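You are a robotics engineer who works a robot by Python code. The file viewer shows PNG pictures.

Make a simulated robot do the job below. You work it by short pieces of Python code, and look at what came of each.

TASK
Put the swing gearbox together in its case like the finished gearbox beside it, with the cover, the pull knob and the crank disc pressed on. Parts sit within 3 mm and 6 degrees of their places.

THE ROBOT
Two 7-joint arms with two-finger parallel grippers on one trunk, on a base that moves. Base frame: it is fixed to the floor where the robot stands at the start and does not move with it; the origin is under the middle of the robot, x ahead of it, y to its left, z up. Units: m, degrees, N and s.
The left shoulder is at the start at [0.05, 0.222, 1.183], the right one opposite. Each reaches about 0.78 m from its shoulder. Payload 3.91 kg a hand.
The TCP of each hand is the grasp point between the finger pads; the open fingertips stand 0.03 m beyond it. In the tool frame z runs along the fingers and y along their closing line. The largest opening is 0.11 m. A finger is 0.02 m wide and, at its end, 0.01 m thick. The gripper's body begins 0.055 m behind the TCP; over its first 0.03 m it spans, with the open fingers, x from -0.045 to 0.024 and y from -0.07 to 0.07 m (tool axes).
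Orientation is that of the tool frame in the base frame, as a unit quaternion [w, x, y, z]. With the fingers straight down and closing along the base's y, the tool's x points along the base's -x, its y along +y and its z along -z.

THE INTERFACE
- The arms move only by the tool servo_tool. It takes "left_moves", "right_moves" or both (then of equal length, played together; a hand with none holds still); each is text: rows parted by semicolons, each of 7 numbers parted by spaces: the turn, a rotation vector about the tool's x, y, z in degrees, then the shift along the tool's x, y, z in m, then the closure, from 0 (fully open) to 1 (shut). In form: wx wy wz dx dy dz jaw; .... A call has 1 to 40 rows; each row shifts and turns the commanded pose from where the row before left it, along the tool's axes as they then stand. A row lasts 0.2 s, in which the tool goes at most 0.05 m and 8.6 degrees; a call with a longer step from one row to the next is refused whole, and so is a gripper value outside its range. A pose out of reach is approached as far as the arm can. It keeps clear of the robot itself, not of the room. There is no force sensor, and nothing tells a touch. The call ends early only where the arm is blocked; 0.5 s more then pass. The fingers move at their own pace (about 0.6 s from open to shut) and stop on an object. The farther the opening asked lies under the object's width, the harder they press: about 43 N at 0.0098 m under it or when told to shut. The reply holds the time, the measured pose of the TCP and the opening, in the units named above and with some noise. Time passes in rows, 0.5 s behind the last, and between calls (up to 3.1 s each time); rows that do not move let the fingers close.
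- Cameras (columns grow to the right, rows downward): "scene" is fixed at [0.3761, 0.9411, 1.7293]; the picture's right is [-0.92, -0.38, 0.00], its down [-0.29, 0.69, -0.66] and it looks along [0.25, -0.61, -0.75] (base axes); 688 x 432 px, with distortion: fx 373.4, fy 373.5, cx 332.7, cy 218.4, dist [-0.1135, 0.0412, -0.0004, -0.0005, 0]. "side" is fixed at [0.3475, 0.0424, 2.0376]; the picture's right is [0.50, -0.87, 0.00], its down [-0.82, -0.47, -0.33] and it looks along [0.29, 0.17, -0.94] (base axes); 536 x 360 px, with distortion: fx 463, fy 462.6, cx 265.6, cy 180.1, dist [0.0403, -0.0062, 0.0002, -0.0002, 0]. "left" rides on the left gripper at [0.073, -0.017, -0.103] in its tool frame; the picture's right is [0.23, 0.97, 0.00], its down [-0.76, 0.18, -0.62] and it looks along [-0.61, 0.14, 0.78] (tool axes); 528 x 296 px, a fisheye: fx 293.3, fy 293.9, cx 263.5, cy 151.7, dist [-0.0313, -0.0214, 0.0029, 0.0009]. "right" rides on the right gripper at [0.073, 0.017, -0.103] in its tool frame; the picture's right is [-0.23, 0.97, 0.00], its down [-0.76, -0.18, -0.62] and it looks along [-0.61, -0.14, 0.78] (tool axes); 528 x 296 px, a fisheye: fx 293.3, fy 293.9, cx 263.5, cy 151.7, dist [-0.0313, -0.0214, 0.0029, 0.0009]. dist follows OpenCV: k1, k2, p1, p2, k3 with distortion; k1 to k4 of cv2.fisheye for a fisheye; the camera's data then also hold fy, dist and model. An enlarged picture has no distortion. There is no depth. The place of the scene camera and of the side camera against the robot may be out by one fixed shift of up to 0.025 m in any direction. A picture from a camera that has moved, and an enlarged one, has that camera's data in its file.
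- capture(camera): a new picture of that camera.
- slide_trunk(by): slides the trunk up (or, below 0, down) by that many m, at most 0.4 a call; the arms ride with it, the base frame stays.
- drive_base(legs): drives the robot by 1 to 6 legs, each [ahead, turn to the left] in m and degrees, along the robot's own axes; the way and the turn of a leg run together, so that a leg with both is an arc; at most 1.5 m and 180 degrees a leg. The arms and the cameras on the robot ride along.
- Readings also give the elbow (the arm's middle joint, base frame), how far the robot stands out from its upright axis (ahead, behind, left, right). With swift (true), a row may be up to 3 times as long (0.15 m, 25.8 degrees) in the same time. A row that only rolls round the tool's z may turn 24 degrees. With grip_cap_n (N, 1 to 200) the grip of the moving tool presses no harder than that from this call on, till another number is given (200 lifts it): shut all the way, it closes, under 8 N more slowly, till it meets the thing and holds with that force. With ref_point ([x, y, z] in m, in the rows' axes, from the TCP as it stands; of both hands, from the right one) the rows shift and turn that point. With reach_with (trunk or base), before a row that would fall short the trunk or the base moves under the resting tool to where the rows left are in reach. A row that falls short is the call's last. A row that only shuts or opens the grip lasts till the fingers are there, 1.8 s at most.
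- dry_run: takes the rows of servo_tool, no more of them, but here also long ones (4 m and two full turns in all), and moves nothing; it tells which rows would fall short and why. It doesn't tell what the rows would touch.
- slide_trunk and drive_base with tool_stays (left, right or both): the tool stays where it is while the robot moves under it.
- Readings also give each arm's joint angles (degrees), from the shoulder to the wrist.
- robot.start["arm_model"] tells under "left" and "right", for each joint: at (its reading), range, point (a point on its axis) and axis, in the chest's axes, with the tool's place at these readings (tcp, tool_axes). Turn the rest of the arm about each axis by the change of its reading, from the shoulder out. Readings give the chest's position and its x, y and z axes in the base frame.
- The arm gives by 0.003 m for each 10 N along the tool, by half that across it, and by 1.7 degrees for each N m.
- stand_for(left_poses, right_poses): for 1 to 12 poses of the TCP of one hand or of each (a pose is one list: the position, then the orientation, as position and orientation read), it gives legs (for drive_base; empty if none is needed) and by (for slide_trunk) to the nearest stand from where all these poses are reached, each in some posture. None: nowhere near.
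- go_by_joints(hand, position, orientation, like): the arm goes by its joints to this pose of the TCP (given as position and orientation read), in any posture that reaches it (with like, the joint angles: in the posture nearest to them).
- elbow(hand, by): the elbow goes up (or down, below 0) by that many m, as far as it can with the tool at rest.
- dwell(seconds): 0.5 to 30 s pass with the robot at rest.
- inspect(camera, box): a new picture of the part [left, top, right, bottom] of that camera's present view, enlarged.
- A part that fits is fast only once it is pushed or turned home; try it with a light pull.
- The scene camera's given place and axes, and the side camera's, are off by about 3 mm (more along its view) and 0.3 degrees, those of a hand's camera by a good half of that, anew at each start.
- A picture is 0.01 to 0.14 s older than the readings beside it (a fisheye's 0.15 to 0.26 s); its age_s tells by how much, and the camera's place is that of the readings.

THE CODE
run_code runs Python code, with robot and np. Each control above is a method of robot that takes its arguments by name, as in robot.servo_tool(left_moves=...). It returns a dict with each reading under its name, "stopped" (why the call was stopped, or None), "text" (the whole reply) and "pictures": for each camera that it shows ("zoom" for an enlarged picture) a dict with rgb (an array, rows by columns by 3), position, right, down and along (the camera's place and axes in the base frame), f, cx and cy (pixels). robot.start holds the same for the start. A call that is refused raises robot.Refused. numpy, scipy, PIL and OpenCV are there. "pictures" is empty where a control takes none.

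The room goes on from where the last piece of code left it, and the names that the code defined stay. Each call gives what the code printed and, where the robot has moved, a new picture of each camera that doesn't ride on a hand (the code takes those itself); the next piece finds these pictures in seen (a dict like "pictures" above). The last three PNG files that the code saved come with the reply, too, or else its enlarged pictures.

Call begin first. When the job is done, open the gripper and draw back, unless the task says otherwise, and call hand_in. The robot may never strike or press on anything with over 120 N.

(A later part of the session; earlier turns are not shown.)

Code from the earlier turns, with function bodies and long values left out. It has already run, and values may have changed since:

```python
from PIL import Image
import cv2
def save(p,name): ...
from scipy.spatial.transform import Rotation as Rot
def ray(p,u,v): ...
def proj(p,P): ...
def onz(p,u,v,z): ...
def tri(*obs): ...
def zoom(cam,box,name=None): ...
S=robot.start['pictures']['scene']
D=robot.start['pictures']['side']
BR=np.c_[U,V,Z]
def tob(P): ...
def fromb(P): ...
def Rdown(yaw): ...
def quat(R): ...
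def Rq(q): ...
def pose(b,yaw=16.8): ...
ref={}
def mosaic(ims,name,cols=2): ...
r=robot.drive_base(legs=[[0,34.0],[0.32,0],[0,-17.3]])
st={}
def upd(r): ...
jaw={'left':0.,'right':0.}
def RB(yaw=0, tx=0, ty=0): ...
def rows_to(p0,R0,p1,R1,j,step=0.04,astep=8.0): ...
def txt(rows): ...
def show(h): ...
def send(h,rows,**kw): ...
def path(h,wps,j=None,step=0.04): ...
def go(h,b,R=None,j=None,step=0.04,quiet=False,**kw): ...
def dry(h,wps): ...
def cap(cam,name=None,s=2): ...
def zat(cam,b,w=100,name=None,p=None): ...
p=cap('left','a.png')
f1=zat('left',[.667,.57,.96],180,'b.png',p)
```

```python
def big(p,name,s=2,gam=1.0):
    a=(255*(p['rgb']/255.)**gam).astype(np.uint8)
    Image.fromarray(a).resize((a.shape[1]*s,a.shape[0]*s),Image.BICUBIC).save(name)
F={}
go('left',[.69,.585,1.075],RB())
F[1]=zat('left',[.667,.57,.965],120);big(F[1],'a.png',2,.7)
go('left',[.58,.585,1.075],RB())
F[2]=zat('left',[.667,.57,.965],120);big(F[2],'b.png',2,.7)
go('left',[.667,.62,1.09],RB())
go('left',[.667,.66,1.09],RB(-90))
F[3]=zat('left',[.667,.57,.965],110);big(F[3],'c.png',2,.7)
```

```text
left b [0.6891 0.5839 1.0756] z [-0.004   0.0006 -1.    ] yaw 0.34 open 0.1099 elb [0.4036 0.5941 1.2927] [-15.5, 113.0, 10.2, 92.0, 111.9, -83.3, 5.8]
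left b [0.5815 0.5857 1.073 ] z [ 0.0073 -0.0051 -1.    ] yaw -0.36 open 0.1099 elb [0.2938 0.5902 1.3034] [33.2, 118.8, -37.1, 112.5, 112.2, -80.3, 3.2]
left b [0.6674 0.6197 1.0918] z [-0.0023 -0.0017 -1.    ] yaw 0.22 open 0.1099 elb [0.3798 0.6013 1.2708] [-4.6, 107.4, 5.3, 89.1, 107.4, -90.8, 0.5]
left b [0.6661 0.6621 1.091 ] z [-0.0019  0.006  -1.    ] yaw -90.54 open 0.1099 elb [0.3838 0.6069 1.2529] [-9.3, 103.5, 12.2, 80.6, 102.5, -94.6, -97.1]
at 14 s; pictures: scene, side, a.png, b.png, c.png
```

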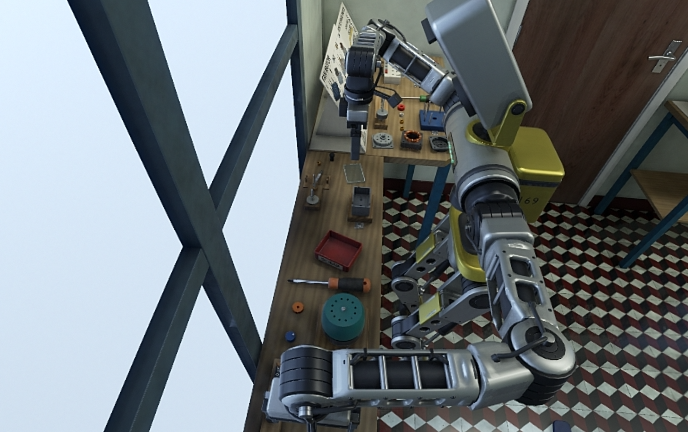

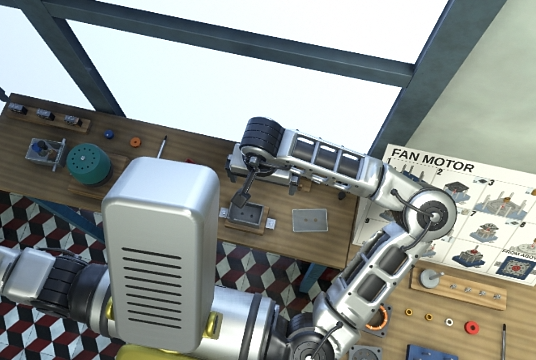

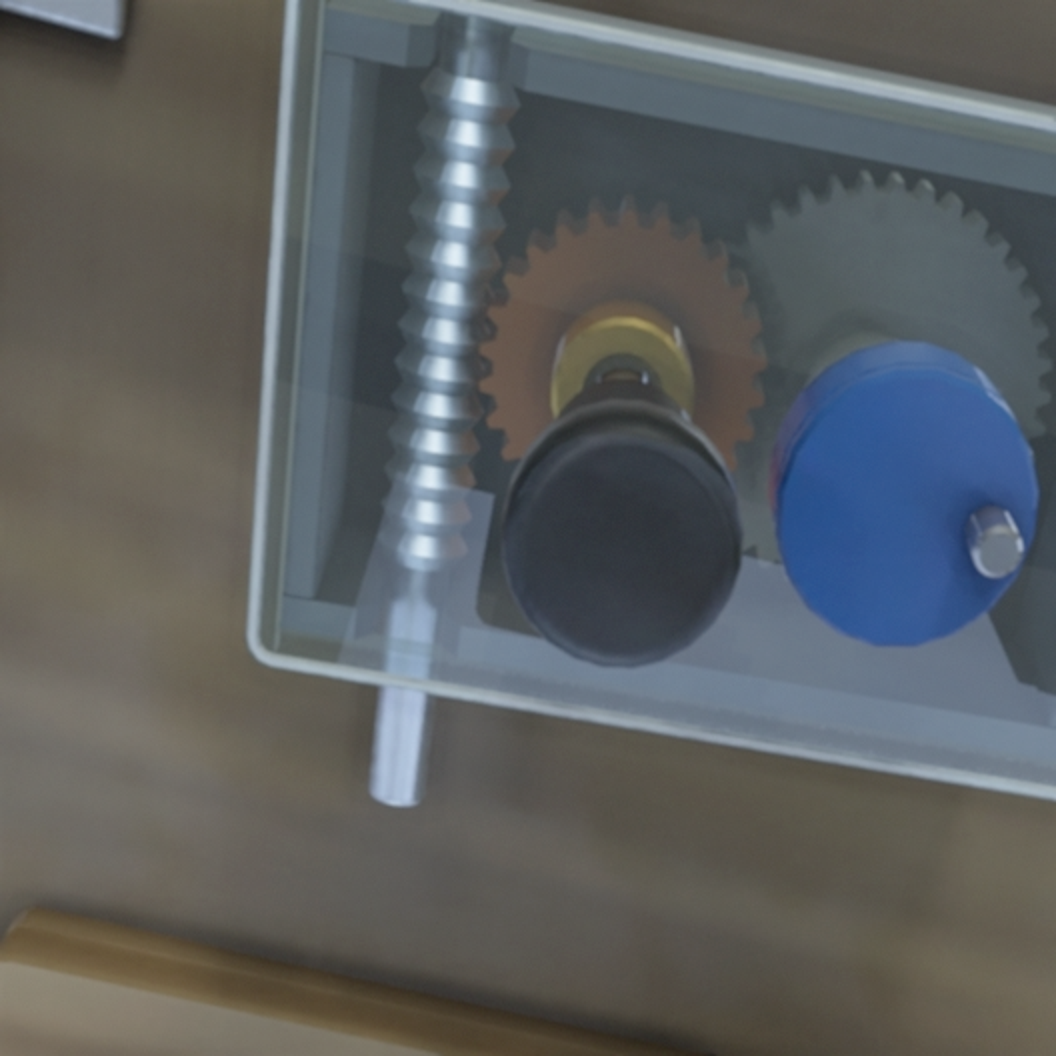

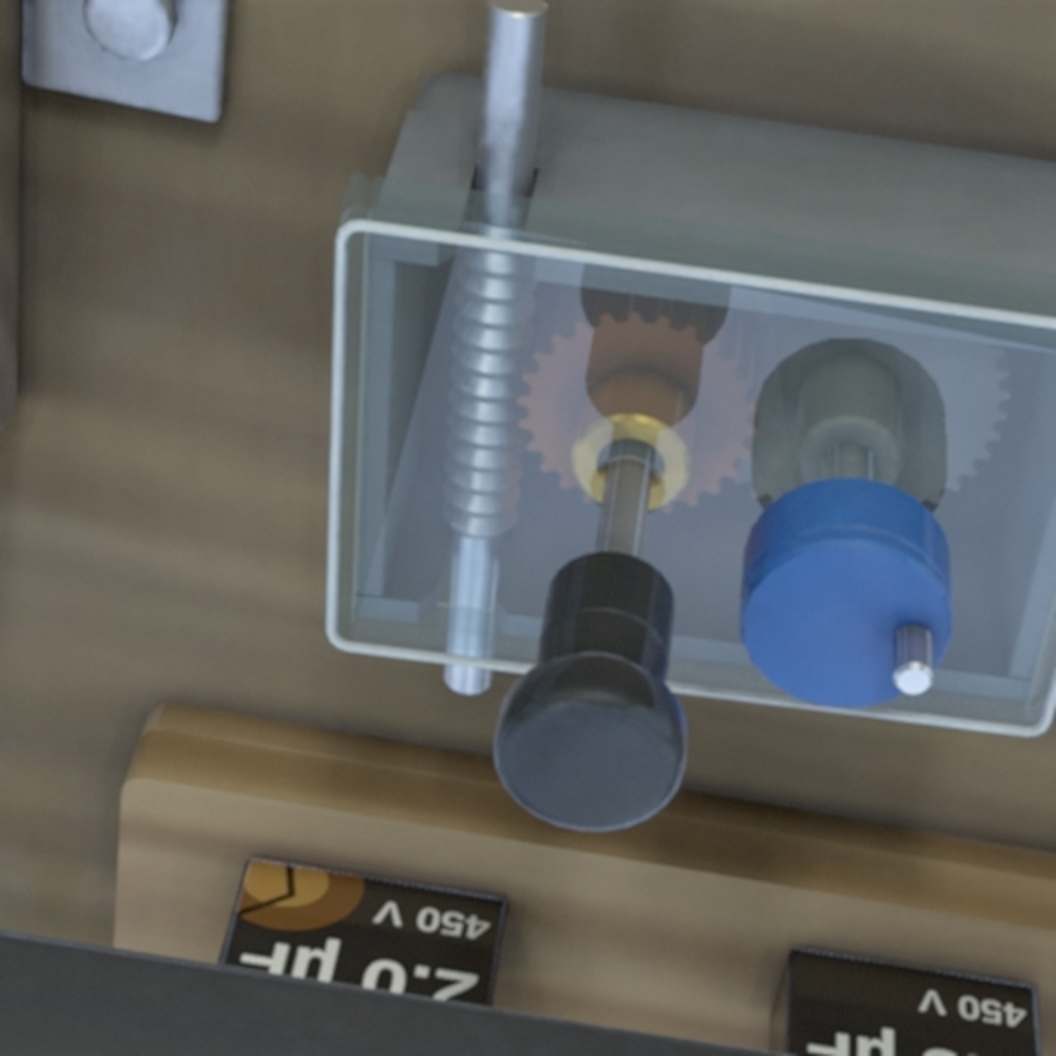

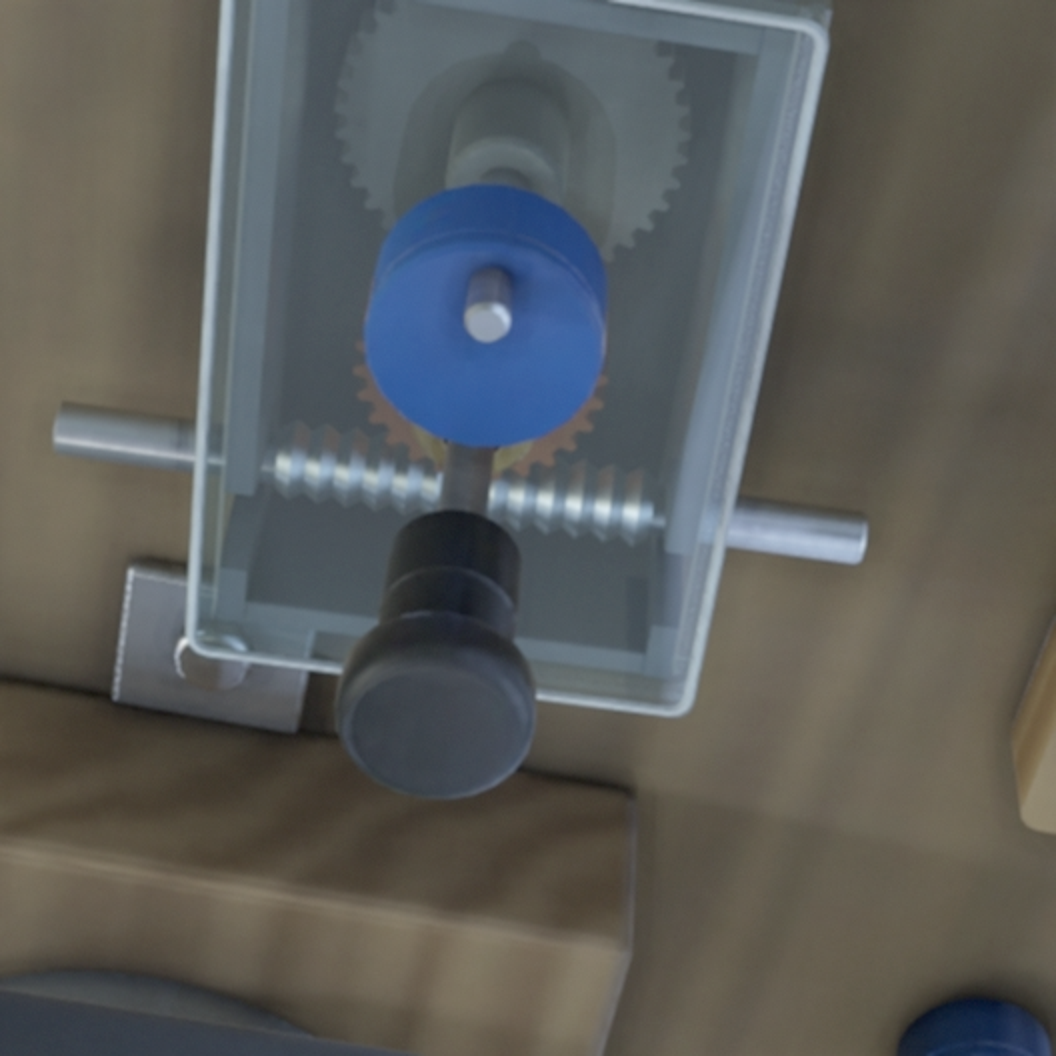

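```python
ps=[]
for i in range(6):
    p=cap('left');ps.append(np.r_[p['position'],p['along']])
print(np.array(ps))
ps=[]
for i in range(6):
    r=upd(robot.dwell(seconds=0.5));p=cap('left');ps.append(np.r_[tob(st['left']['p']),(BR.T@st['left']['R'])[:,2],p['position'],p['along']])
print(np.array(ps))
print({a:b for a,b in F[1].items() if a!='rgb'})
def T(*obs,s=2):
    X,e=tri(*[(p,(u+.5)/s-.5,(v+.5)/s-.5) for p,u,v in obs]);return tob(X),e
print('pin',T((F[1],995,552),(F[2],912,677),(F[3],487,320)))
print('knob',T((F[1],620,548),(F[2],590,755),(F[3],436,728)))
print('disc',T((F[1],905,508),(F[2],846,620),(F[3],485,340)))
print('corner',T((F[1],255,655),(F[2],333,645),(F[3],688,710)))
print('wormend',T((F[1],395,800),(F[2],467,682),(F[3],863,539)))
print('collar',T((F[1],623,383),(F[2],631,463)))
print('orange',T((F[1],622,345),(F[2],638,410)))
```

```text
[[ 0.4112  0.8899  1.1951  0.3048 -0.5389 -0.7853]
 [ 0.4112  0.8899  1.1951  0.3048 -0.5389 -0.7853]
 [ 0.4112  0.8899  1.1951  0.3048 -0.5389 -0.7853]
 [ 0.4112  0.8899  1.1951  0.3048 -0.5389 -0.7853]
 [ 0.4112  0.8899  1.1951  0.3048 -0.5389 -0.7853]
 [ 0.4112  0.8899  1.1951  0.3048 -0.5389 -0.7853]]
[[ 0.6662  0.6616  1.091   0.0008  0.0056 -1.      0.4112  0.8894  1.195   0.3064 -0.5382 -0.7851]
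 [ 0.6662  0.6616  1.0911  0.0008  0.0056 -1.      0.4107  0.889   1.1955  0.3062 -0.5376 -0.7857]
 [ 0.6662  0.6616  1.0911  0.0008  0.0056 -1.      0.4107  0.889   1.1956  0.3063 -0.5375 -0.7857]
 [ 0.6662  0.6616  1.0911  0.0008  0.0056 -1.      0.4107  0.889   1.1955  0.3062 -0.5376 -0.7857]
 [ 0.6662  0.6616  1.0911  0.0008  0.0056 -1.      0.4107  0.889   1.1955  0.3062 -0.5376 -0.7857]
 [ 0.6662  0.6616  1.0911  0.0008  0.0056 -1.      0.4107  0.889   1.1955  0.3063 -0.5376 -0.7857]]
{'position': array([0.4287, 0.7209, 1.1807]), 'right': array([-0.5023,  0.8646,  0.0038]), 'down': array([0.6795, 0.3921, 0.6201]), 'along': array([ 0.5348,  0.3141, -0.7845]), 'f': 1135.6, 'cx': 316.2, 'cy': 767.9, 'age_s': 0.209}
pin (array([0.6593, 0.6075, 0.9881]), [2.39, 0.55, 1.92])
knob (array([0.661 , 0.5769, 1.0068]), [2.53, 1.17, 1.65])
disc (array([0.6596, 0.6007, 0.9804]), [2.25, 0.54, 1.79])
corner (array([0.6895, 0.5485, 0.9629]), [2.39, 0.81, 1.7])
wormend (array([0.7063, 0.5632, 0.9457]), [2.75, 1.05, 1.83])
collar (array([0.6634, 0.5771, 0.9537]), [0.38, 0.38])
orange (array([0.6619, 0.5768, 0.9453]), [0.53, 0.53])
at 18 s; pictures: scene, side
```

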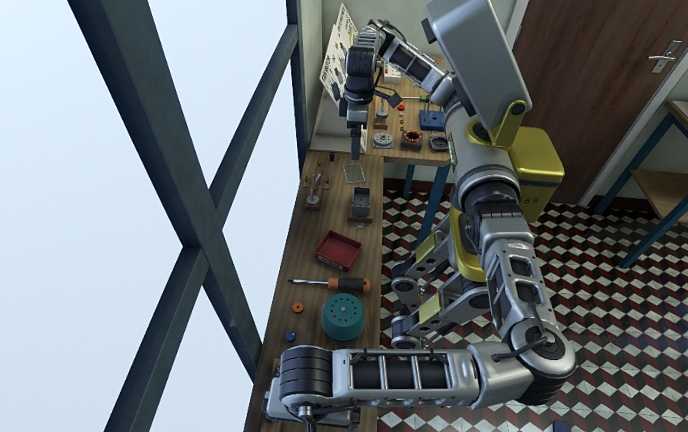

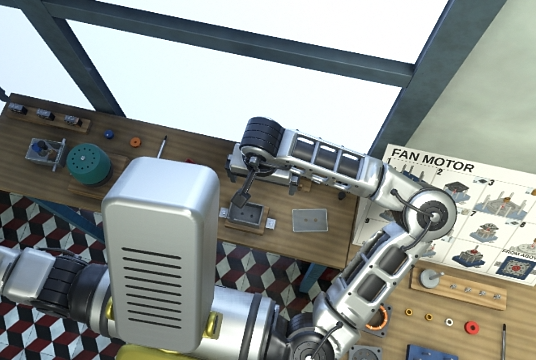

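```python
cmd={h:dict(p=st[h]['p'].copy(),R=st[h]['R'].copy()) for h in st if h!='r'}
def path(h,wps,j=None,step=0.04):
    p,R=cmd[h]['p'],cmd[h]['R'];rows=[]
    for b,R1 in wps:
        p1=fromb(b);R1=R if R1 is None else R1
        rows+=rows_to(p,R,p1,R1,jaw[h] if j is None else j,step);p,R=p1,R1
    return rows
def err(h):
    return tob(st[h]['p']-cmd[h]['p'])*1000, tob(Rot.from_matrix(st[h]['R']@cmd[h]['R'].T).as_rotvec(degrees=True))
def show(h):
    s=st[h];e=err(h)
    print(h,'b',tob(s['p']),'err',e[0].round(1),e[1].round(2),'open',s['o'],'elb',tob(s['e']).round(2),np.round(s['j']).astype(int),'chest %.3f'%st['r']['chest position'][2])
def sync(h): cmd[h]=dict(p=st[h]['p'].copy(),R=st[h]['R'].copy())
def go(h,b=None,R=None,j=None,step=0.04,quiet=False,**kw):
    if j is not None: jaw[h]=j
    if b is None: b=tob(cmd[h]['p'])
    r=send(h,path(h,[(b,R)],None,step),**kw)
    cmd[h]=dict(p=fromb(b),R=cmd[h]['R'] if R is None else R)
    e=err(h)
    if not quiet or r['stopped']: show(h)
    if r['stopped'] or np.linalg.norm(e[0])>8:
        print(r['text']);sync(h);raise RuntimeError('stopped/short')
    return r
def cb(h): return tob(cmd[h]['p'])
go('left',[.667,.60,1.15],RB(-45));go('left',[.66,.40,1.15],RB(0))
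G={}
go('right',[.64,.04,1.12],RB(0))
go('right',[.64,.04,1.04],RB(0))
G[1]=cap('right','a.png');G[2]=zoom('right',[150,0,380,150]);big(G[2],'b.png')
```

```text
left b [0.6655 0.5987 1.1506] err [-1.5 -1.3  0.6] [ 0.1  -0.06  0.43] open 0.1099 elb [0.38 0.6  1.3 ] [ -4 112  12  88 112 -97 -42] chest 1.182
left b [0.6602 0.3992 1.1504] err [ 0.2 -0.8  0.4] [-0.1   0.13  0.11] open 0.1099 elb [0.41 0.54 1.38] [-11 132  21 114 130 -79  32] chest 1.182
right b [0.6394 0.0393 1.1198] err [-0.6 -0.7 -0.2] [-0.11  0.02  0.22] open 0.1102 elb [ 0.62 -0.25  1.27] [109  28 -84 114 -69  96 -92] chest 1.182
right b [0.6408 0.0396 1.0403] err [ 0.8 -0.4  0.3] [0.   0.   0.22] open 0.1102 elb [ 0.62 -0.25  1.23] [101  29 -92 119 -80  88 -90] chest 1.183
at 23 s; pictures: scene, side, a.png, b.png
```

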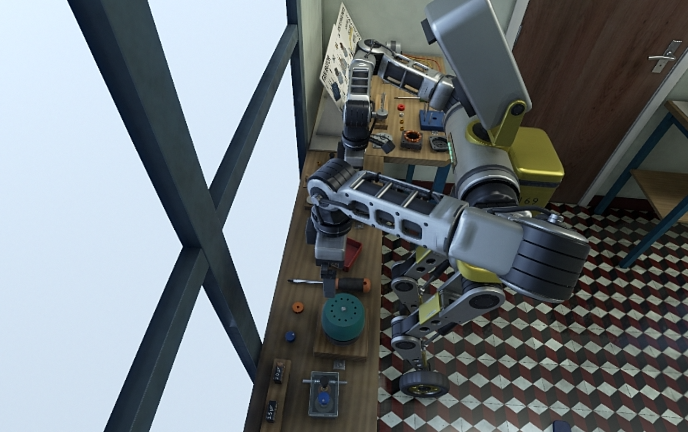

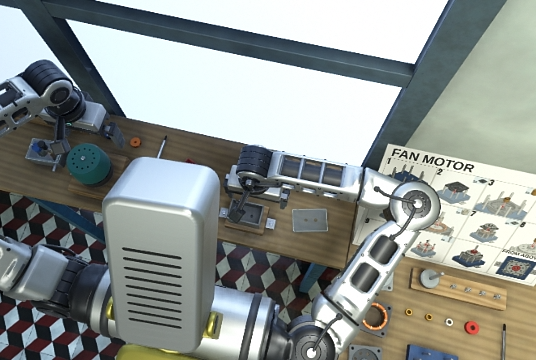

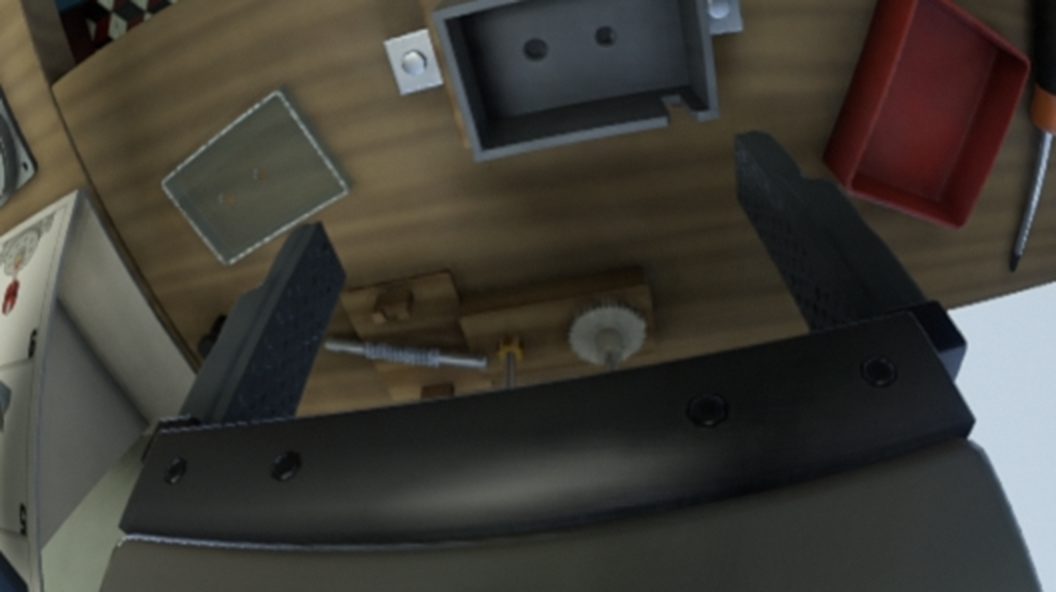

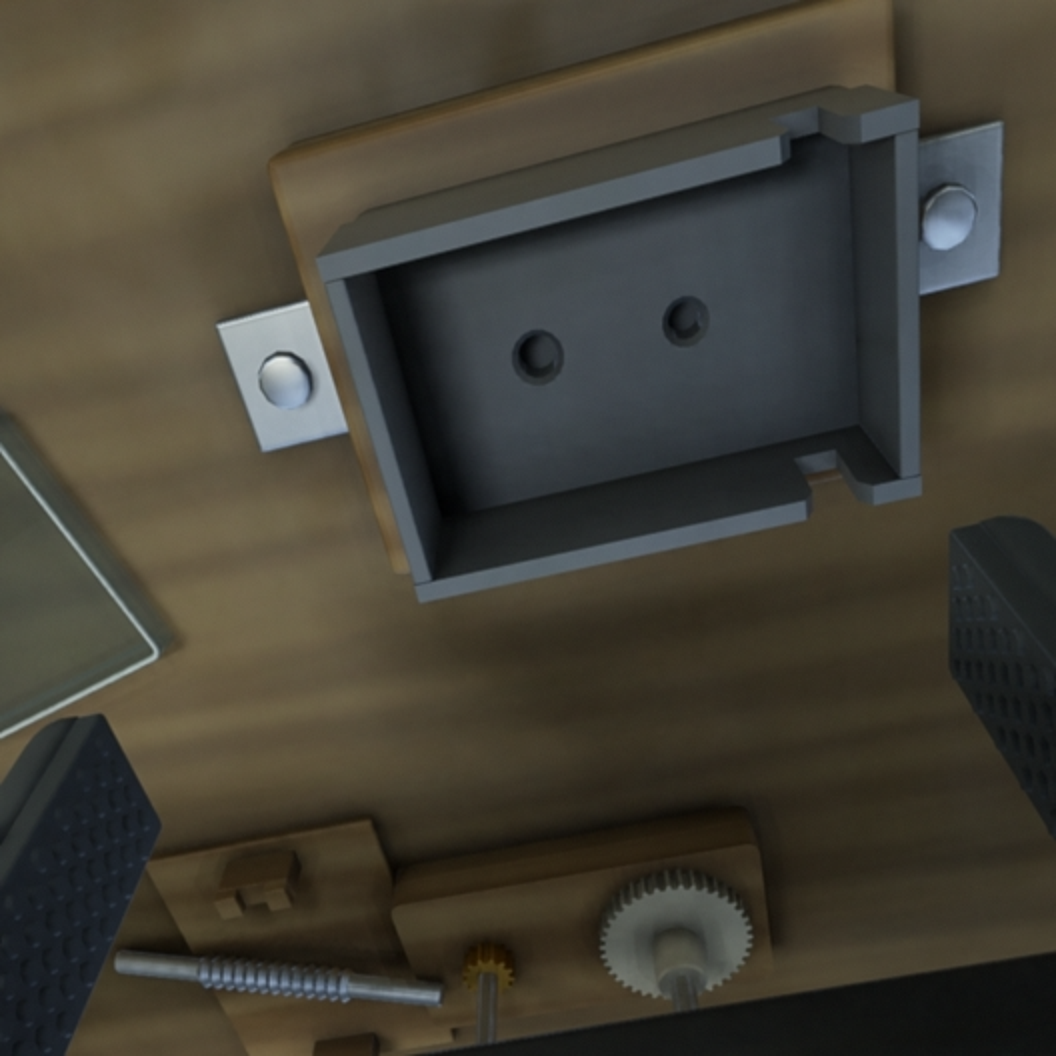

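```python
def zc(cam,b,half=0.25,name=None,s=2,gam=.8):
    # enlarged picture centred on bench point b; half = half width in tangent units
    p=cap(cam);R=np.array([p['right'],p['down'],p['along']]);c=R@(fromb(b)-p['position']);c=c/c[2]
    H,W=p['rgb'].shape[:2]
    def bx(hh):
        pts=[p['position']+R.T@(c+np.array([a*hh,d*hh,0])) for a,d in [(-1,0),(1,0),(0,-1),(0,1)]]
        q=proj(p,pts);return [max(0,q[0,0]),max(0,q[2,1]),min(W,q[1,0]),min(H,q[3,1])]
    B=bx(half*.85)
    if B[3]-B[1]<8: B[3]=B[1]+8
    z=zoom(cam,B);z['tcp']={h:dict(st[h]) for h in ('left','right')};z['cam']=cam;z['cmd']={h:dict(cmd[h]) for h in cmd}
    if name: big(z,name,s,gam)
    return z
C={}
cc=[.622,.052,.975]
go('right',[.615,.04,1.045],RB(0));C[0]=zc('right',cc,.36)
go('right',[.622,.052,1.045],RB(-90));C[1]=zc('right',cc,.36)
go('right',[.622,.052,1.045],RB(-180));C[2]=zc('right',cc,.36)
go('right',[.622,.052,1.045],RB(-90),quiet=True)
go('right',[.60,.03,1.045],RB(45));C[3]=zc('right',cc,.36)
for k in C: print(C[k]['f'],C[k]['rgb'].shape)
mosaic([C[k] for k in range(4)],'a.png')
```

```text
right b [0.6157 0.0387 1.0456] err [ 0.7 -1.3  0.6] [-0.02 -0.11  0.22] open 0.1102 elb [ 0.62 -0.25  1.24] [102  29 -91 124 -78  88 -85] chest 1.183
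right b [0.6216 0.0523 1.0445] err [-0.4  0.3 -0.5] [-0.04  0.25 -0.13] open 0.1102 elb [ 0.62 -0.23  1.27] [108  26 -97 121 -75  83   4] chest 1.182
right b [0.6219 0.0519 1.0447] err [-0.1 -0.1 -0.3] [ 0.11 -0.02 -0.12] open 0.1102 elb [ 0.61 -0.23  1.3 ] [ 116   25 -104  121  -71   76   92] chest 1.183
right b [0.5993 0.0293 1.0448] err [-0.7 -0.7 -0.2] [0.11 0.03 0.21] open 0.1102 elb [ 0.62 -0.26  1.23] [  99   31  -88  128  -79   91 -127] chest 1.185
789.0 (528, 528, 3)
792.8 (528, 528, 3)
792.8 (528, 528, 3)
810.2 (528, 528, 3)
at 35 s; pictures: scene, side, a.png
```

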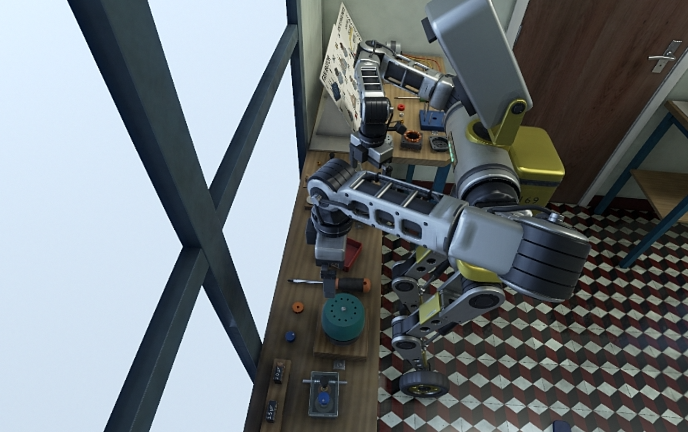

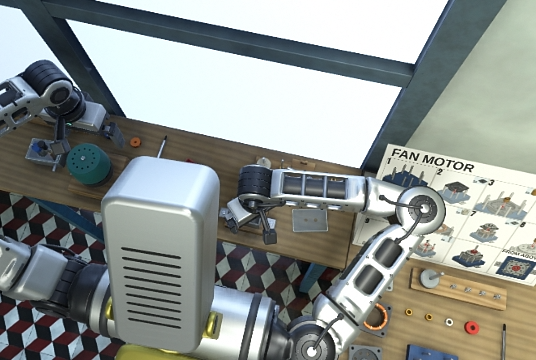

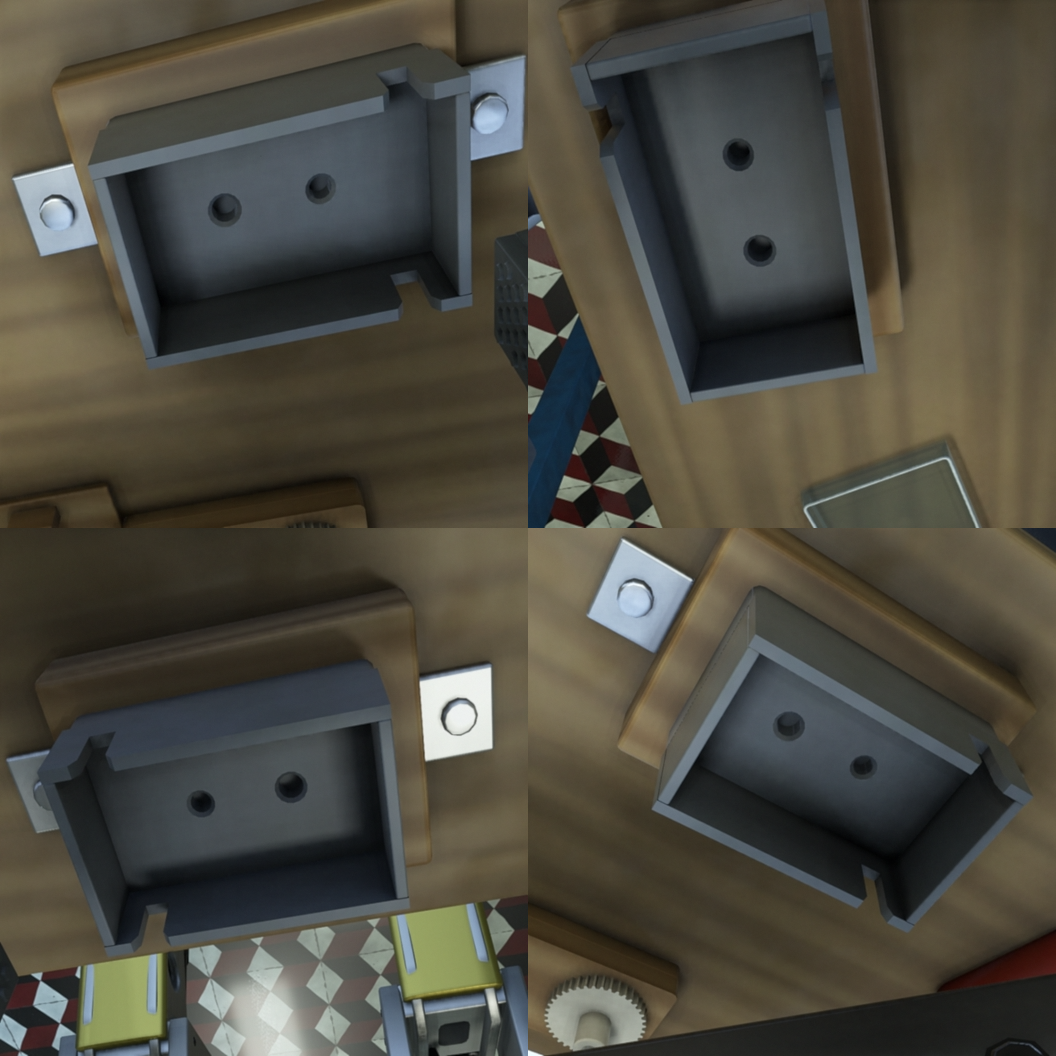

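```python
from scipy.optimize import least_squares
def camB(p):  # camera in bench frame: position, rotation (rows = right, down, along)
    R=np.array([p['right'],p['down'],p['along']])@BR
    u,_,vt=np.linalg.svd(R);return tob(p['position']),u@vt
def pj(p,pose,X):
    c=(np.atleast_2d(X)-pose[0])@pose[1].T
    return np.c_[c[:,0]/c[:,2]*p['f']+p['cx'],c[:,1]/c[:,2]*p['f']+p['cy']]
def adj(pose,d):  # d in camera axes: shift (m), turn (rad)
    return pose[0]+pose[1].T@d[:3], Rot.from_rotvec(d[3:6]).as_matrix().T@pose[1]
obs=[(C[0],dict(A=(89,166),B=(471,76),C=(472,305),D=(150,368),H1=(224.5,208.5),H2=(320,188),P1=(12,177),P2=(42,255))),
(C[1],dict(B=(44,67),C=(298,12),D=(348,372),A=(154,404),H2=(210,154),H1=(231.5,250))),
(C[2],dict(C=(38,244),D=(390,178),A=(408,378),B=(108,428),H2=(201,275),H1=(291,259),P2=(492,134),P1=(493,222))),
(C[3],dict(A=(225,107),B=(505,267),C=(379,404),D=(125,281),H1=(261.5,197),H2=(335,239),P1=(94,10),P2=(59,87))),
(G[2],{k:(a/2,b/2) for k,(a,b) in dict(A=(316,260),B=(919,101),C=(922,494),D=(419,603),H1=(538,357),H2=(686,321),P1=(216,324),P2=(262,452)).items()})]
def cpts(g):
    cu,cv,yaw,zr,L,W,zf,h1,h2,pv,pw,pz=g
    d=dict(A=(-W/2,-L/2,zr),B=(-W/2,L/2,zr),C=(W/2,L/2,zr),D=(W/2,-L/2,zr),H1=(0,h1,zf),H2=(0,h2,zf),P1=(-pw,pv,pz),P2=(pw,pv,pz))
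    R=Rot.from_euler('z',yaw).as_matrix()
    return {k:R@np.array(v)+[cu,cv,0] for k,v in d.items()}
def res(x):
    P=cpts(x[:12]);m=x[12:18];o=[m[:3]/.002,m[3:]/np.radians(.2)]
    for i,(p,ob) in enumerate(obs):
        d=x[18+6*i:24+6*i];pose=adj(adj(camB(p),m),d);o+=[d[:3]/.0005,d[3:]/np.radians(.12)]
        for k,uv in ob.items(): o.append((pj(p,pose,P[k])[0]-np.array(uv)+.5)/0.8)
    return np.concatenate(o)
x0=np.r_[.622,.052,0,.985,.078,.05,.958,-.018,.006,-.07,.01,.93,np.zeros(6+6*len(obs))]
s=least_squares(res,x0,x_scale=1e-3);x=s.x
print('geom',x[:12]*1000);print('mount',x[12:15]*1000,np.degrees(x[15:18]),'cost',s.cost)
print(np.c_[x[18:].reshape(-1,6)[:,:3]*1000,np.degrees(x[18:].reshape(-1,6)[:,3:])].round(2))
print(np.sqrt(np.diag(np.linalg.inv(s.jac.T@s.jac)))[:18]*1000)
print(res(x).round(1))
```

```text
geom [614.374   61.6982 -11.945  974.8694  79.8801  50.7435 946.7219 -14.2758  10.3354 -72.8093  12.0257 918.5634]
mount [ 0.0529 -0.948  -0.6952] [ 0.0866  0.0153 -0.066 ] cost 264.35425116747956
[[ 0.5   0.21  0.65 -0.11 -0.03  0.25]
 [ 0.05  0.41  0.14 -0.04  0.6  -0.79]
 [-0.45 -0.26 -0.15 -0.    0.23 -0.85]
 [ 0.43 -1.01  0.56  0.17 -0.47  1.2 ]
 [-0.53  0.59 -1.23  0.02 -0.32  0.18]]
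[0.323  0.4254 3.6321 3.3226 1.2042 0.7679 3.6986 0.2409 0.1923 1.1113 0.2006 4.0972 0.4621 1.5771 1.7454 2.4613 2.47   2.8744]
[ 0.  -0.5 -0.3  0.4  0.1 -0.3  1.   0.4  1.3 -0.9 -0.2  2.   0.8 -0.9  0.3  1.3 -1.1 -0.5 -1.6 -0.9  1.1  0.3  1.  -0.2  1.1 -0.1 -1.4  1.2  0.1  0.8  0.3
 -0.3  5.  -6.6 -1.6  3.3 -3.8 -2.2  2.7 -1.7  2.7  0.8  0.4  0.2  1.4 -0.3 -0.9 -0.5 -0.3 -0.   1.9 -7.1 -1.2  4.  -2.8 -3.7  3.  -1.   2.2  0.9  0.1  0.7
 -0.3 -1.1 -1.4  1.8  0.8 -1.6  0.9 -2.   1.1  1.4 -3.9 10.   6.4 -2.  -2.3  5.1 -2.7  0.8 -2.  -3.4 -1.4  0.1 -1.3  0.1  2.5 -1.2 -0.4 -0.1 -1.1  1.2 -2.5
  0.2 -2.7  1.5 -0.4 -1.1  1.8  0.8  0.1  1.2 -0.8 -0.6  0.  -0.   0.4  0.4 -1.4 -0.4 -1.1  0.3]
at 35 s; pictures: none, as the robot has not moved
```

```python
names=['A','B','C','D','H1','H2','P1','P2']
P0=cpts(x[:12])
def res2(x):
    P=dict(zip(names,x[:24].reshape(-1,3)));m=x[24:30];o=[m[:3]/.002,m[3:]/np.radians(.2)]
    for i,(p,ob) in enumerate(obs):
        d=x[30+6*i:36+6*i];pose=adj(adj(camB(p),m),d);o+=[d[:3]/.0005,d[3:]/np.radians(.12)]
        for k,uv in ob.items(): o.append((pj(p,pose,P[k])[0]-np.array(uv)+.5)/0.8)
    return np.concatenate(o)
s=least_squares(res2,np.r_[np.ravel([P0[k] for k in names]),np.zeros(6+6*len(obs))],x_scale=1e-3);y=s.x
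for k,v in zip(names,y[:24].reshape(-1,3)): print(k,v*1000)
print('mount',y[24:27]*1000,np.degrees(y[27:30]),s.cost)
print(np.c_[y[30:].reshape(-1,6)[:,:3]*1000,np.degrees(y[30:].reshape(-1,6)[:,3:])].round(2))
print(res2(y).round(1))
```

```text
A [588.624   21.6424 974.979 ]
B [589.2672 102.1925 972.4702]
C [640.6497 101.1832 973.4597]
D [638.8685  21.3354 976.0435]
H1 [613.9899  47.0273 946.4777]
H2 [614.4863  71.7294 945.7075]
P1 [601.4996 -11.3784 919.5354]
P2 [625.6575 -11.6999 918.2964]
mount [ 0.0272 -0.9789 -0.7809] [ 0.0956 -0.0025 -0.0985] 195.25515850327892
[[ 0.25  0.18  0.47 -0.15  0.03  0.01]
 [ 0.38  0.49 -0.68 -0.14  0.49 -0.54]
 [-0.31 -0.19  0.32  0.1   0.23 -0.49]
 [ 0.43 -1.17  1.13  0.23 -0.47  0.94]
 [-0.76  0.63 -1.3  -0.   -0.29  0.05]]
[ 0.  -0.5 -0.4  0.5 -0.  -0.5  0.5  0.4  0.9 -1.2  0.3  0.1  1.5  0.3  0.6 -1.4 -2.7  0.3 -1.6  0.3  1.1 -0.2  1.  -0.4  1.1  0.9 -1.   0.8  0.8  1.  -1.4
 -1.2  4.1 -4.5 -0.6  0.6 -3.6 -2.5  0.9  0.4  4.4  1.7  0.1  0.3  0.5  0.7 -0.6 -0.4  0.6  0.8  1.9 -4.1 -2.   1.5 -3.4  0.8  4.4 -1.1  2.3 -1.6  0.   0.4
 -0.1  0.2 -2.1  0.1  1.7 -0.9  0.9 -2.3  2.3  1.9 -3.9  7.8  6.3 -1.1 -1.9  2.2 -4.6  0.8 -1.4 -0.9 -0.8 -0.2 -1.3 -0.4  2.7 -0.5 -0.3 -0.7 -1.5  1.3 -2.6
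 -0.  -2.4  0.4 -0.1 -0.2  1.9 -0.7 -0.9  1.7 -0.7 -0.1  0.  -0.6  0.4  0.2 -1.6  0.3 -0.7  0.3]
at 35 s; pictures: none, as the robot has not moved
```

```python
for p in [G[1],G[2],C[0],C[3]]: print({a:b for a,b in p.items() if a not in('rgb','tcp','cmd')})
z=G[2];uu,vv=np.meshgrid(np.arange(528),np.arange(528))
d=((uu-z['cx'])/z['f'])[...,None]*z['right']+((vv-z['cy'])/z['f'])[...,None]*z['down']+z['along']
q=proj(G[1],(z['position']+d).reshape(-1,3)).reshape(528,528,2).astype(np.float32)
w=cv2.remap(G[1]['rgb'],q[...,0],q[...,1],cv2.INTER_CUBIC)
def mark(p,pts,s=2):
    a=cv2.resize(p['rgb'],None,fx=s,fy=s,interpolation=cv2.INTER_CUBIC)
    for u,v in pts: cv2.drawMarker(a,(int(round((u+.5)*s-.5)),int(round((v+.5)*s-.5))),(255,0,0),cv2.MARKER_CROSS,9,1)
    return a
mosaic([w,z,(w//2+z['rgb']//2)],'a.png')
mosaic([mark(p,list(o.values()),1) for p,o in obs[:4]],'b.png')
```

```text
{'position': array([0.5281, 0.2178, 1.1446]), 'right': array([-0.0671,  0.9977,  0.0021]), 'down': array([0.7803, 0.0513, 0.6233]), 'along': array([ 0.6218,  0.0434, -0.7819]), 'f': 293.3, 'cx': 263.5, 'cy': 151.7, 'fy': 293.9, 'dist': array([-0.0313, -0.0214,  0.0029,  0.0009]), 'model': 'fisheye', 'age_s': 0.189}
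{'position': array([0.5281, 0.2178, 1.1446]), 'right': array([-0.0671,  0.9977,  0.0021]), 'down': array([0.7803, 0.0513, 0.6233]), 'along': array([ 0.6218,  0.0434, -0.7819]), 'f': 562.5, 'cx': 259.7, 'cy': 439.5, 'age_s': 0.189}
{'position': array([0.504 , 0.2091, 1.1499]), 'right': array([-0.068 ,  0.9977,  0.0009]), 'down': array([0.7792, 0.0525, 0.6246]), 'along': array([ 0.6231,  0.0432, -0.781 ]), 'f': 789.0, 'cx': 193.4, 'cy': 483.3, 'age_s': 0.207, 'cam': 'right'}
{'position': array([0.5182, 0.1445, 1.1504]), 'right': array([-0.7519,  0.6592,  0.0029]), 'down': array([0.5161, 0.5857, 0.625 ]), 'along': array([ 0.4103,  0.4715, -0.7806]), 'f': 810.2, 'cx': 225.9, 'cy': 380.1, 'age_s': 0.211, 'cam': 'right'}
at 35 s; pictures: a.png, b.png
```

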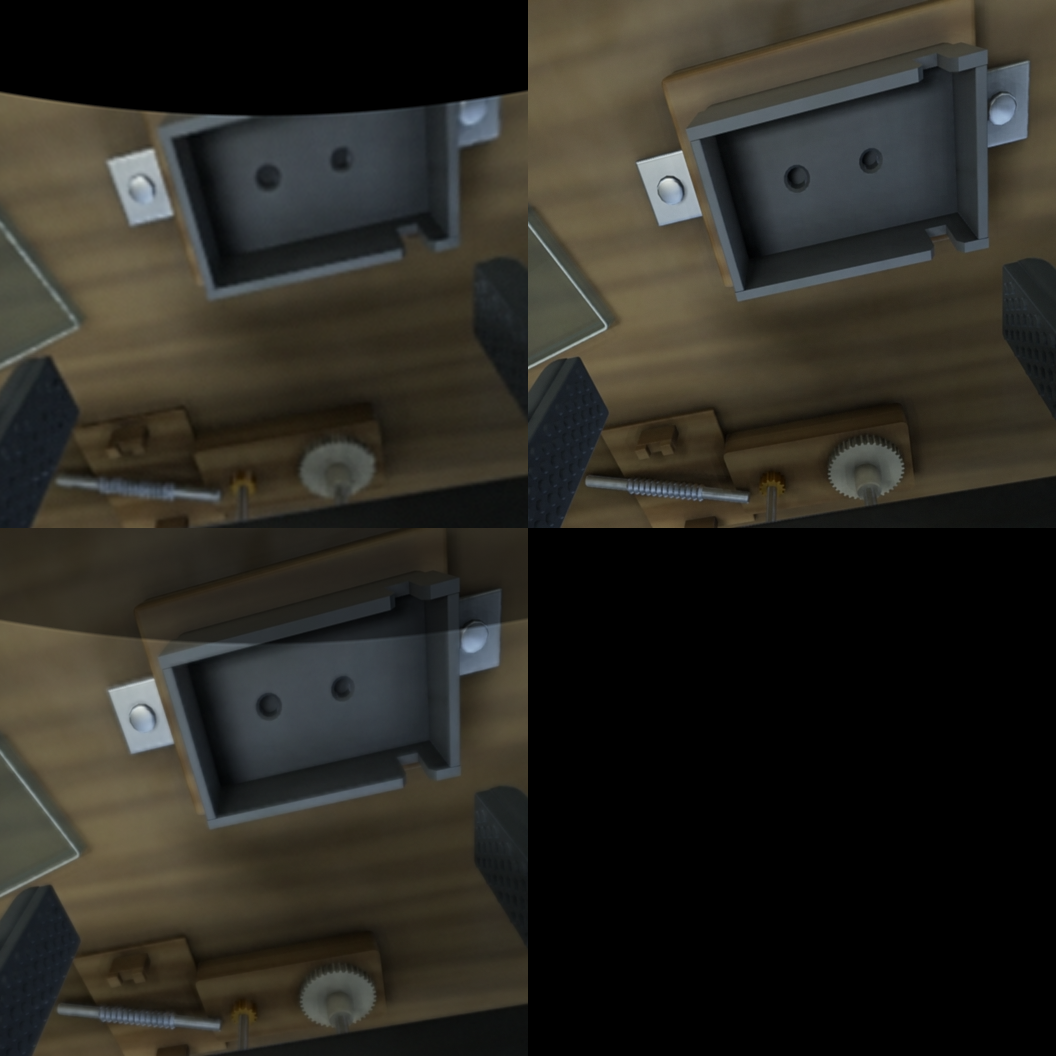

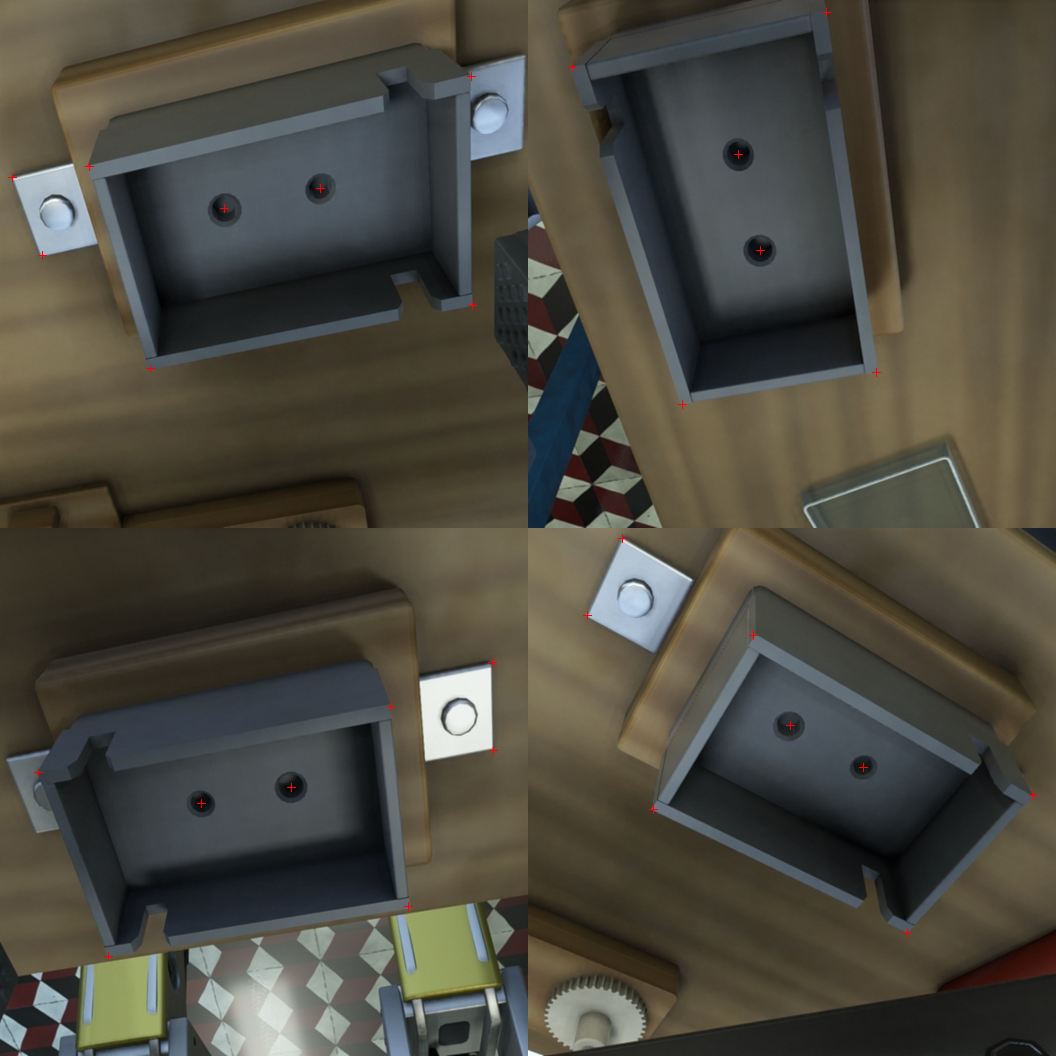

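```python
def dw(s=0.6): return upd(robot.dwell(seconds=s))
old=dict(C);C={}
dw();C[3]=zc('right',cc,.36)
go('right',[.615,.04,1.045],RB(0));dw();C[0]=zc('right',cc,.36)
go('right',[.622,.052,1.045],RB(-90));dw();C[1]=zc('right',cc,.36)
go('right',[.622,.052,1.045],RB(-180));dw();C[2]=zc('right',cc,.36)
go('right',[.622,.052,1.06],RB(-90),quiet=True)
go('right',[.622,.052,1.06],RB(-45));dw();C[4]=zc('right',cc,.36)
mosaic([C[k] for k in range(4)],'a.png');save(C[4],'b.png')
```

```text
right b [0.6146 0.0396 1.0448] err [-0.4 -0.4 -0.2] [ 0.    0.   -0.25] open 0.1102 elb [ 0.62 -0.25  1.24] [101  29 -90 124 -79  89 -84] chest 1.185
right b [0.6212 0.0509 1.0444] err [-0.8 -1.1 -0.6] [-0.14  0.18 -0.38] open 0.1102 elb [ 0.62 -0.24  1.26] [108  26 -97 121 -75  83   4] chest 1.182
right b [0.6217 0.0512 1.0446] err [-0.3 -0.8 -0.4] [0.03 0.23 0.11] open 0.1102 elb [ 0.61 -0.23  1.3 ] [ 116   25 -104  121  -71   76   91] chest 1.183
right b [0.6222 0.0508 1.0604] err [ 0.2 -1.2  0.4] [ 0.04 -0.16 -0.15] open 0.1102 elb [ 0.63 -0.24  1.25] [105  26 -90 121 -76  88 -41] chest 1.182
at 50 s; pictures: scene, side, a.png, b.png
```

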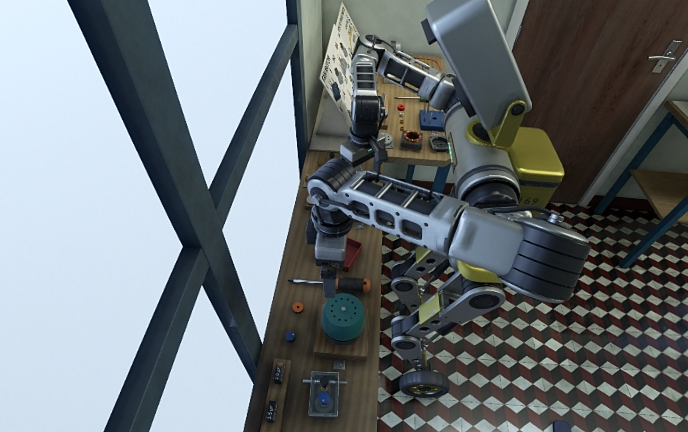

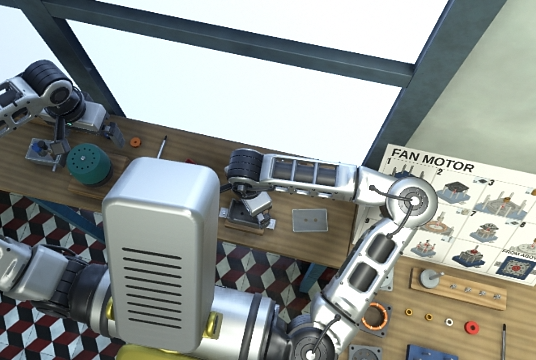

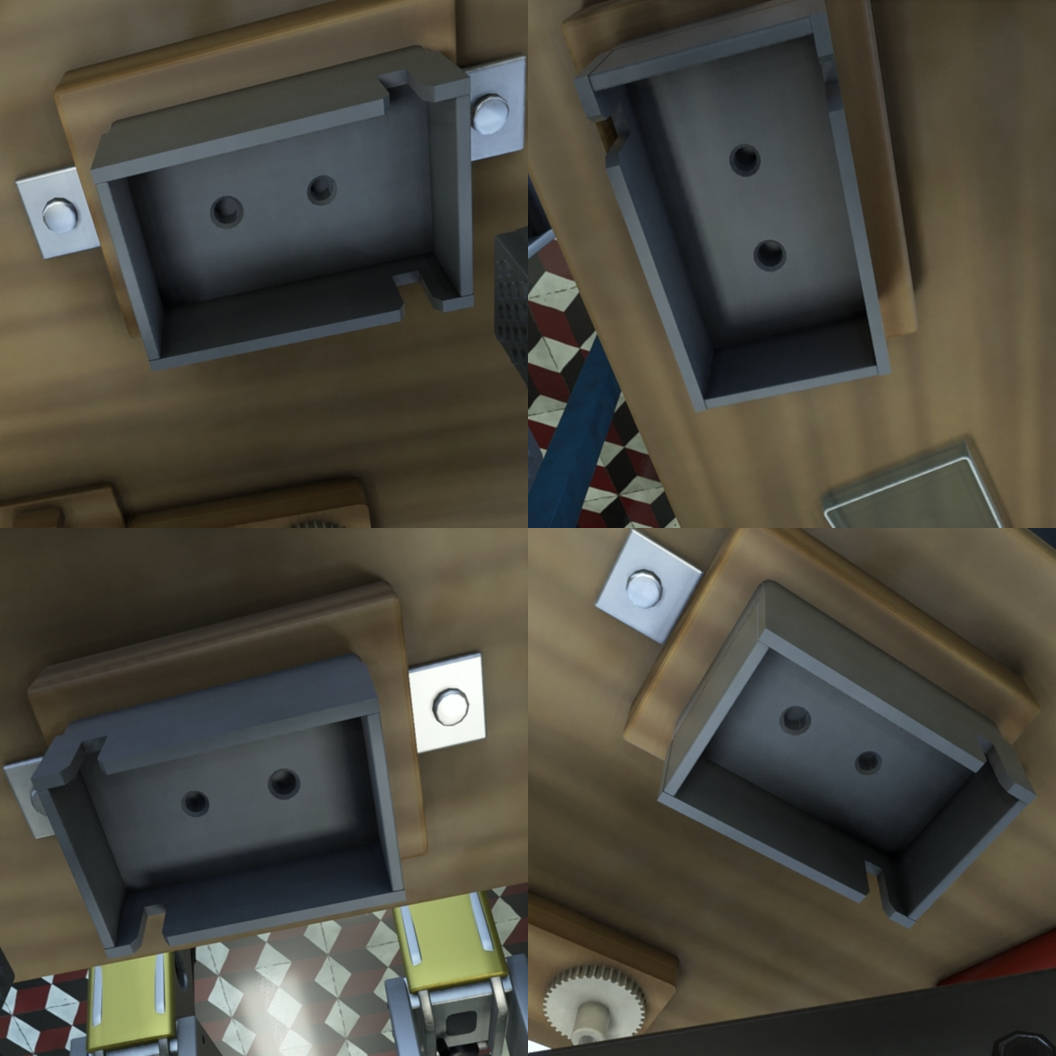

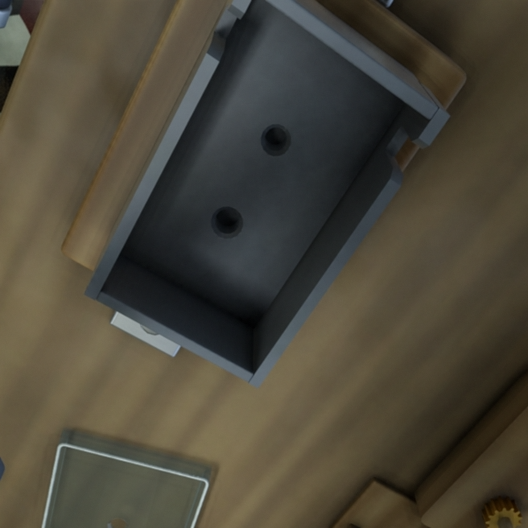

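```python
def off(d,a,b): return {k:(u-a,v-b) for k,(u,v) in d.items()}
obs=[(C[0],dict(A=(92,169),B=(471,78),C=(474,305),D=(153,370),H1=(227,211),H2=(321.5,189.5),P1=(16,180),P2=(45,258))),
(C[1],off(dict(B=(575,79),C=(826,12),D=(890,373),A=(697,410),H2=(745,159.5),H1=(770,255)),528,0)),
(C[2],off(dict(C=(32,774),D=(380,699),A=(405,901),B=(108,957),H2=(195,803),H1=(284,783.5),P2=(481,653),P1=(486,739)),0,528)),
(C[3],off(dict(A=(764,628),B=(1036,795),C=(909,927),D=(657,800),H1=(795,720),H2=(868,762),P1=(633,529),P2=(595,605)),528,528)),
(C[4],dict(A=(84,293),C=(450,114),D=(258,387),H1=(227,221.5),H2=(275.5,139.5)))]
x0=np.r_[x[:12],np.zeros(6+6*len(obs))]
s=least_squares(res,x0,x_scale=1e-3);x=s.x
print('geom',x[:12]*1000);print('mount',x[12:15]*1000,np.degrees(x[15:18]),'cost',s.cost)
print(np.c_[x[18:].reshape(-1,6)[:,:3]*1000,np.degrees(x[18:].reshape(-1,6)[:,3:])].round(2))
print(np.sqrt(np.diag(np.linalg.inv(s.jac.T@s.jac)))[:18]*1000)
print(res(x).round(1))
```

```text
geom [614.1212  61.5322  -4.9774 978.0567  78.4425  50.1556 950.7348 -14.0715  10.0488 -71.8774  11.8819 921.2991]
mount [ 0.0323 -0.1732 -0.0871] [ 0.0193 -0.0342  0.0469] cost 32.6784541691688
[[ 0.03  0.15  0.21 -0.01  0.01  0.09]
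 [-0.34 -0.46 -0.9   0.09 -0.07 -0.03]
 [ 0.59  0.13  0.8  -0.09  0.22 -0.24]
 [-0.6   0.24 -0.45 -0.03 -0.21  0.09]
 [ 0.31 -0.08  0.34  0.04  0.04  0.1 ]]
[0.3135 0.4584 3.6772 3.748  1.4017 0.8955 4.2017 0.2733 0.2078 1.3111 0.2338 4.7274 0.4711 1.699  1.8105 2.5364 2.4992 2.9028]
[ 0.  -0.1 -0.   0.1 -0.2  0.2  0.1  0.3  0.4 -0.   0.1  0.7 -0.2  0.5 -0.2 -0.4 -0.8  0.  -0.4 -0.1  0.7  0.6  1.   0.4  0.4 -0.5 -0.3 -0.4 -0.7 -0.9 -1.8
  0.8 -0.6 -0.3 -0.4 -0.2  0.1 -0.5  0.8 -1.  -1.4  1.   0.5  0.6  0.1 -0.   1.2  0.3  1.6 -0.7  1.8 -2.  -0.2  3.5 -0.9 -1.5  0.6 -1.8  0.1 -0.6  0.9 -0.8
  0.5 -0.4  0.4  1.4 -0.6  0.3 -1.2  0.5 -0.9 -0.2 -1.7  0.8  0.7 -0.2  0.   0.4 -0.4  0.8 -0.1 -0.4 -0.3 -0.1 -0.2  0.4 -0.5 -1.2 -0.   0.5  0.6 -0.2  0.7
  0.3  0.3  0.9  0.4 -0.1 -0.2  1.  -0.4 -0.3  0.1 -0.3  0.4 -0.6]
at 50 s; pictures: none, as the robot has not moved
```

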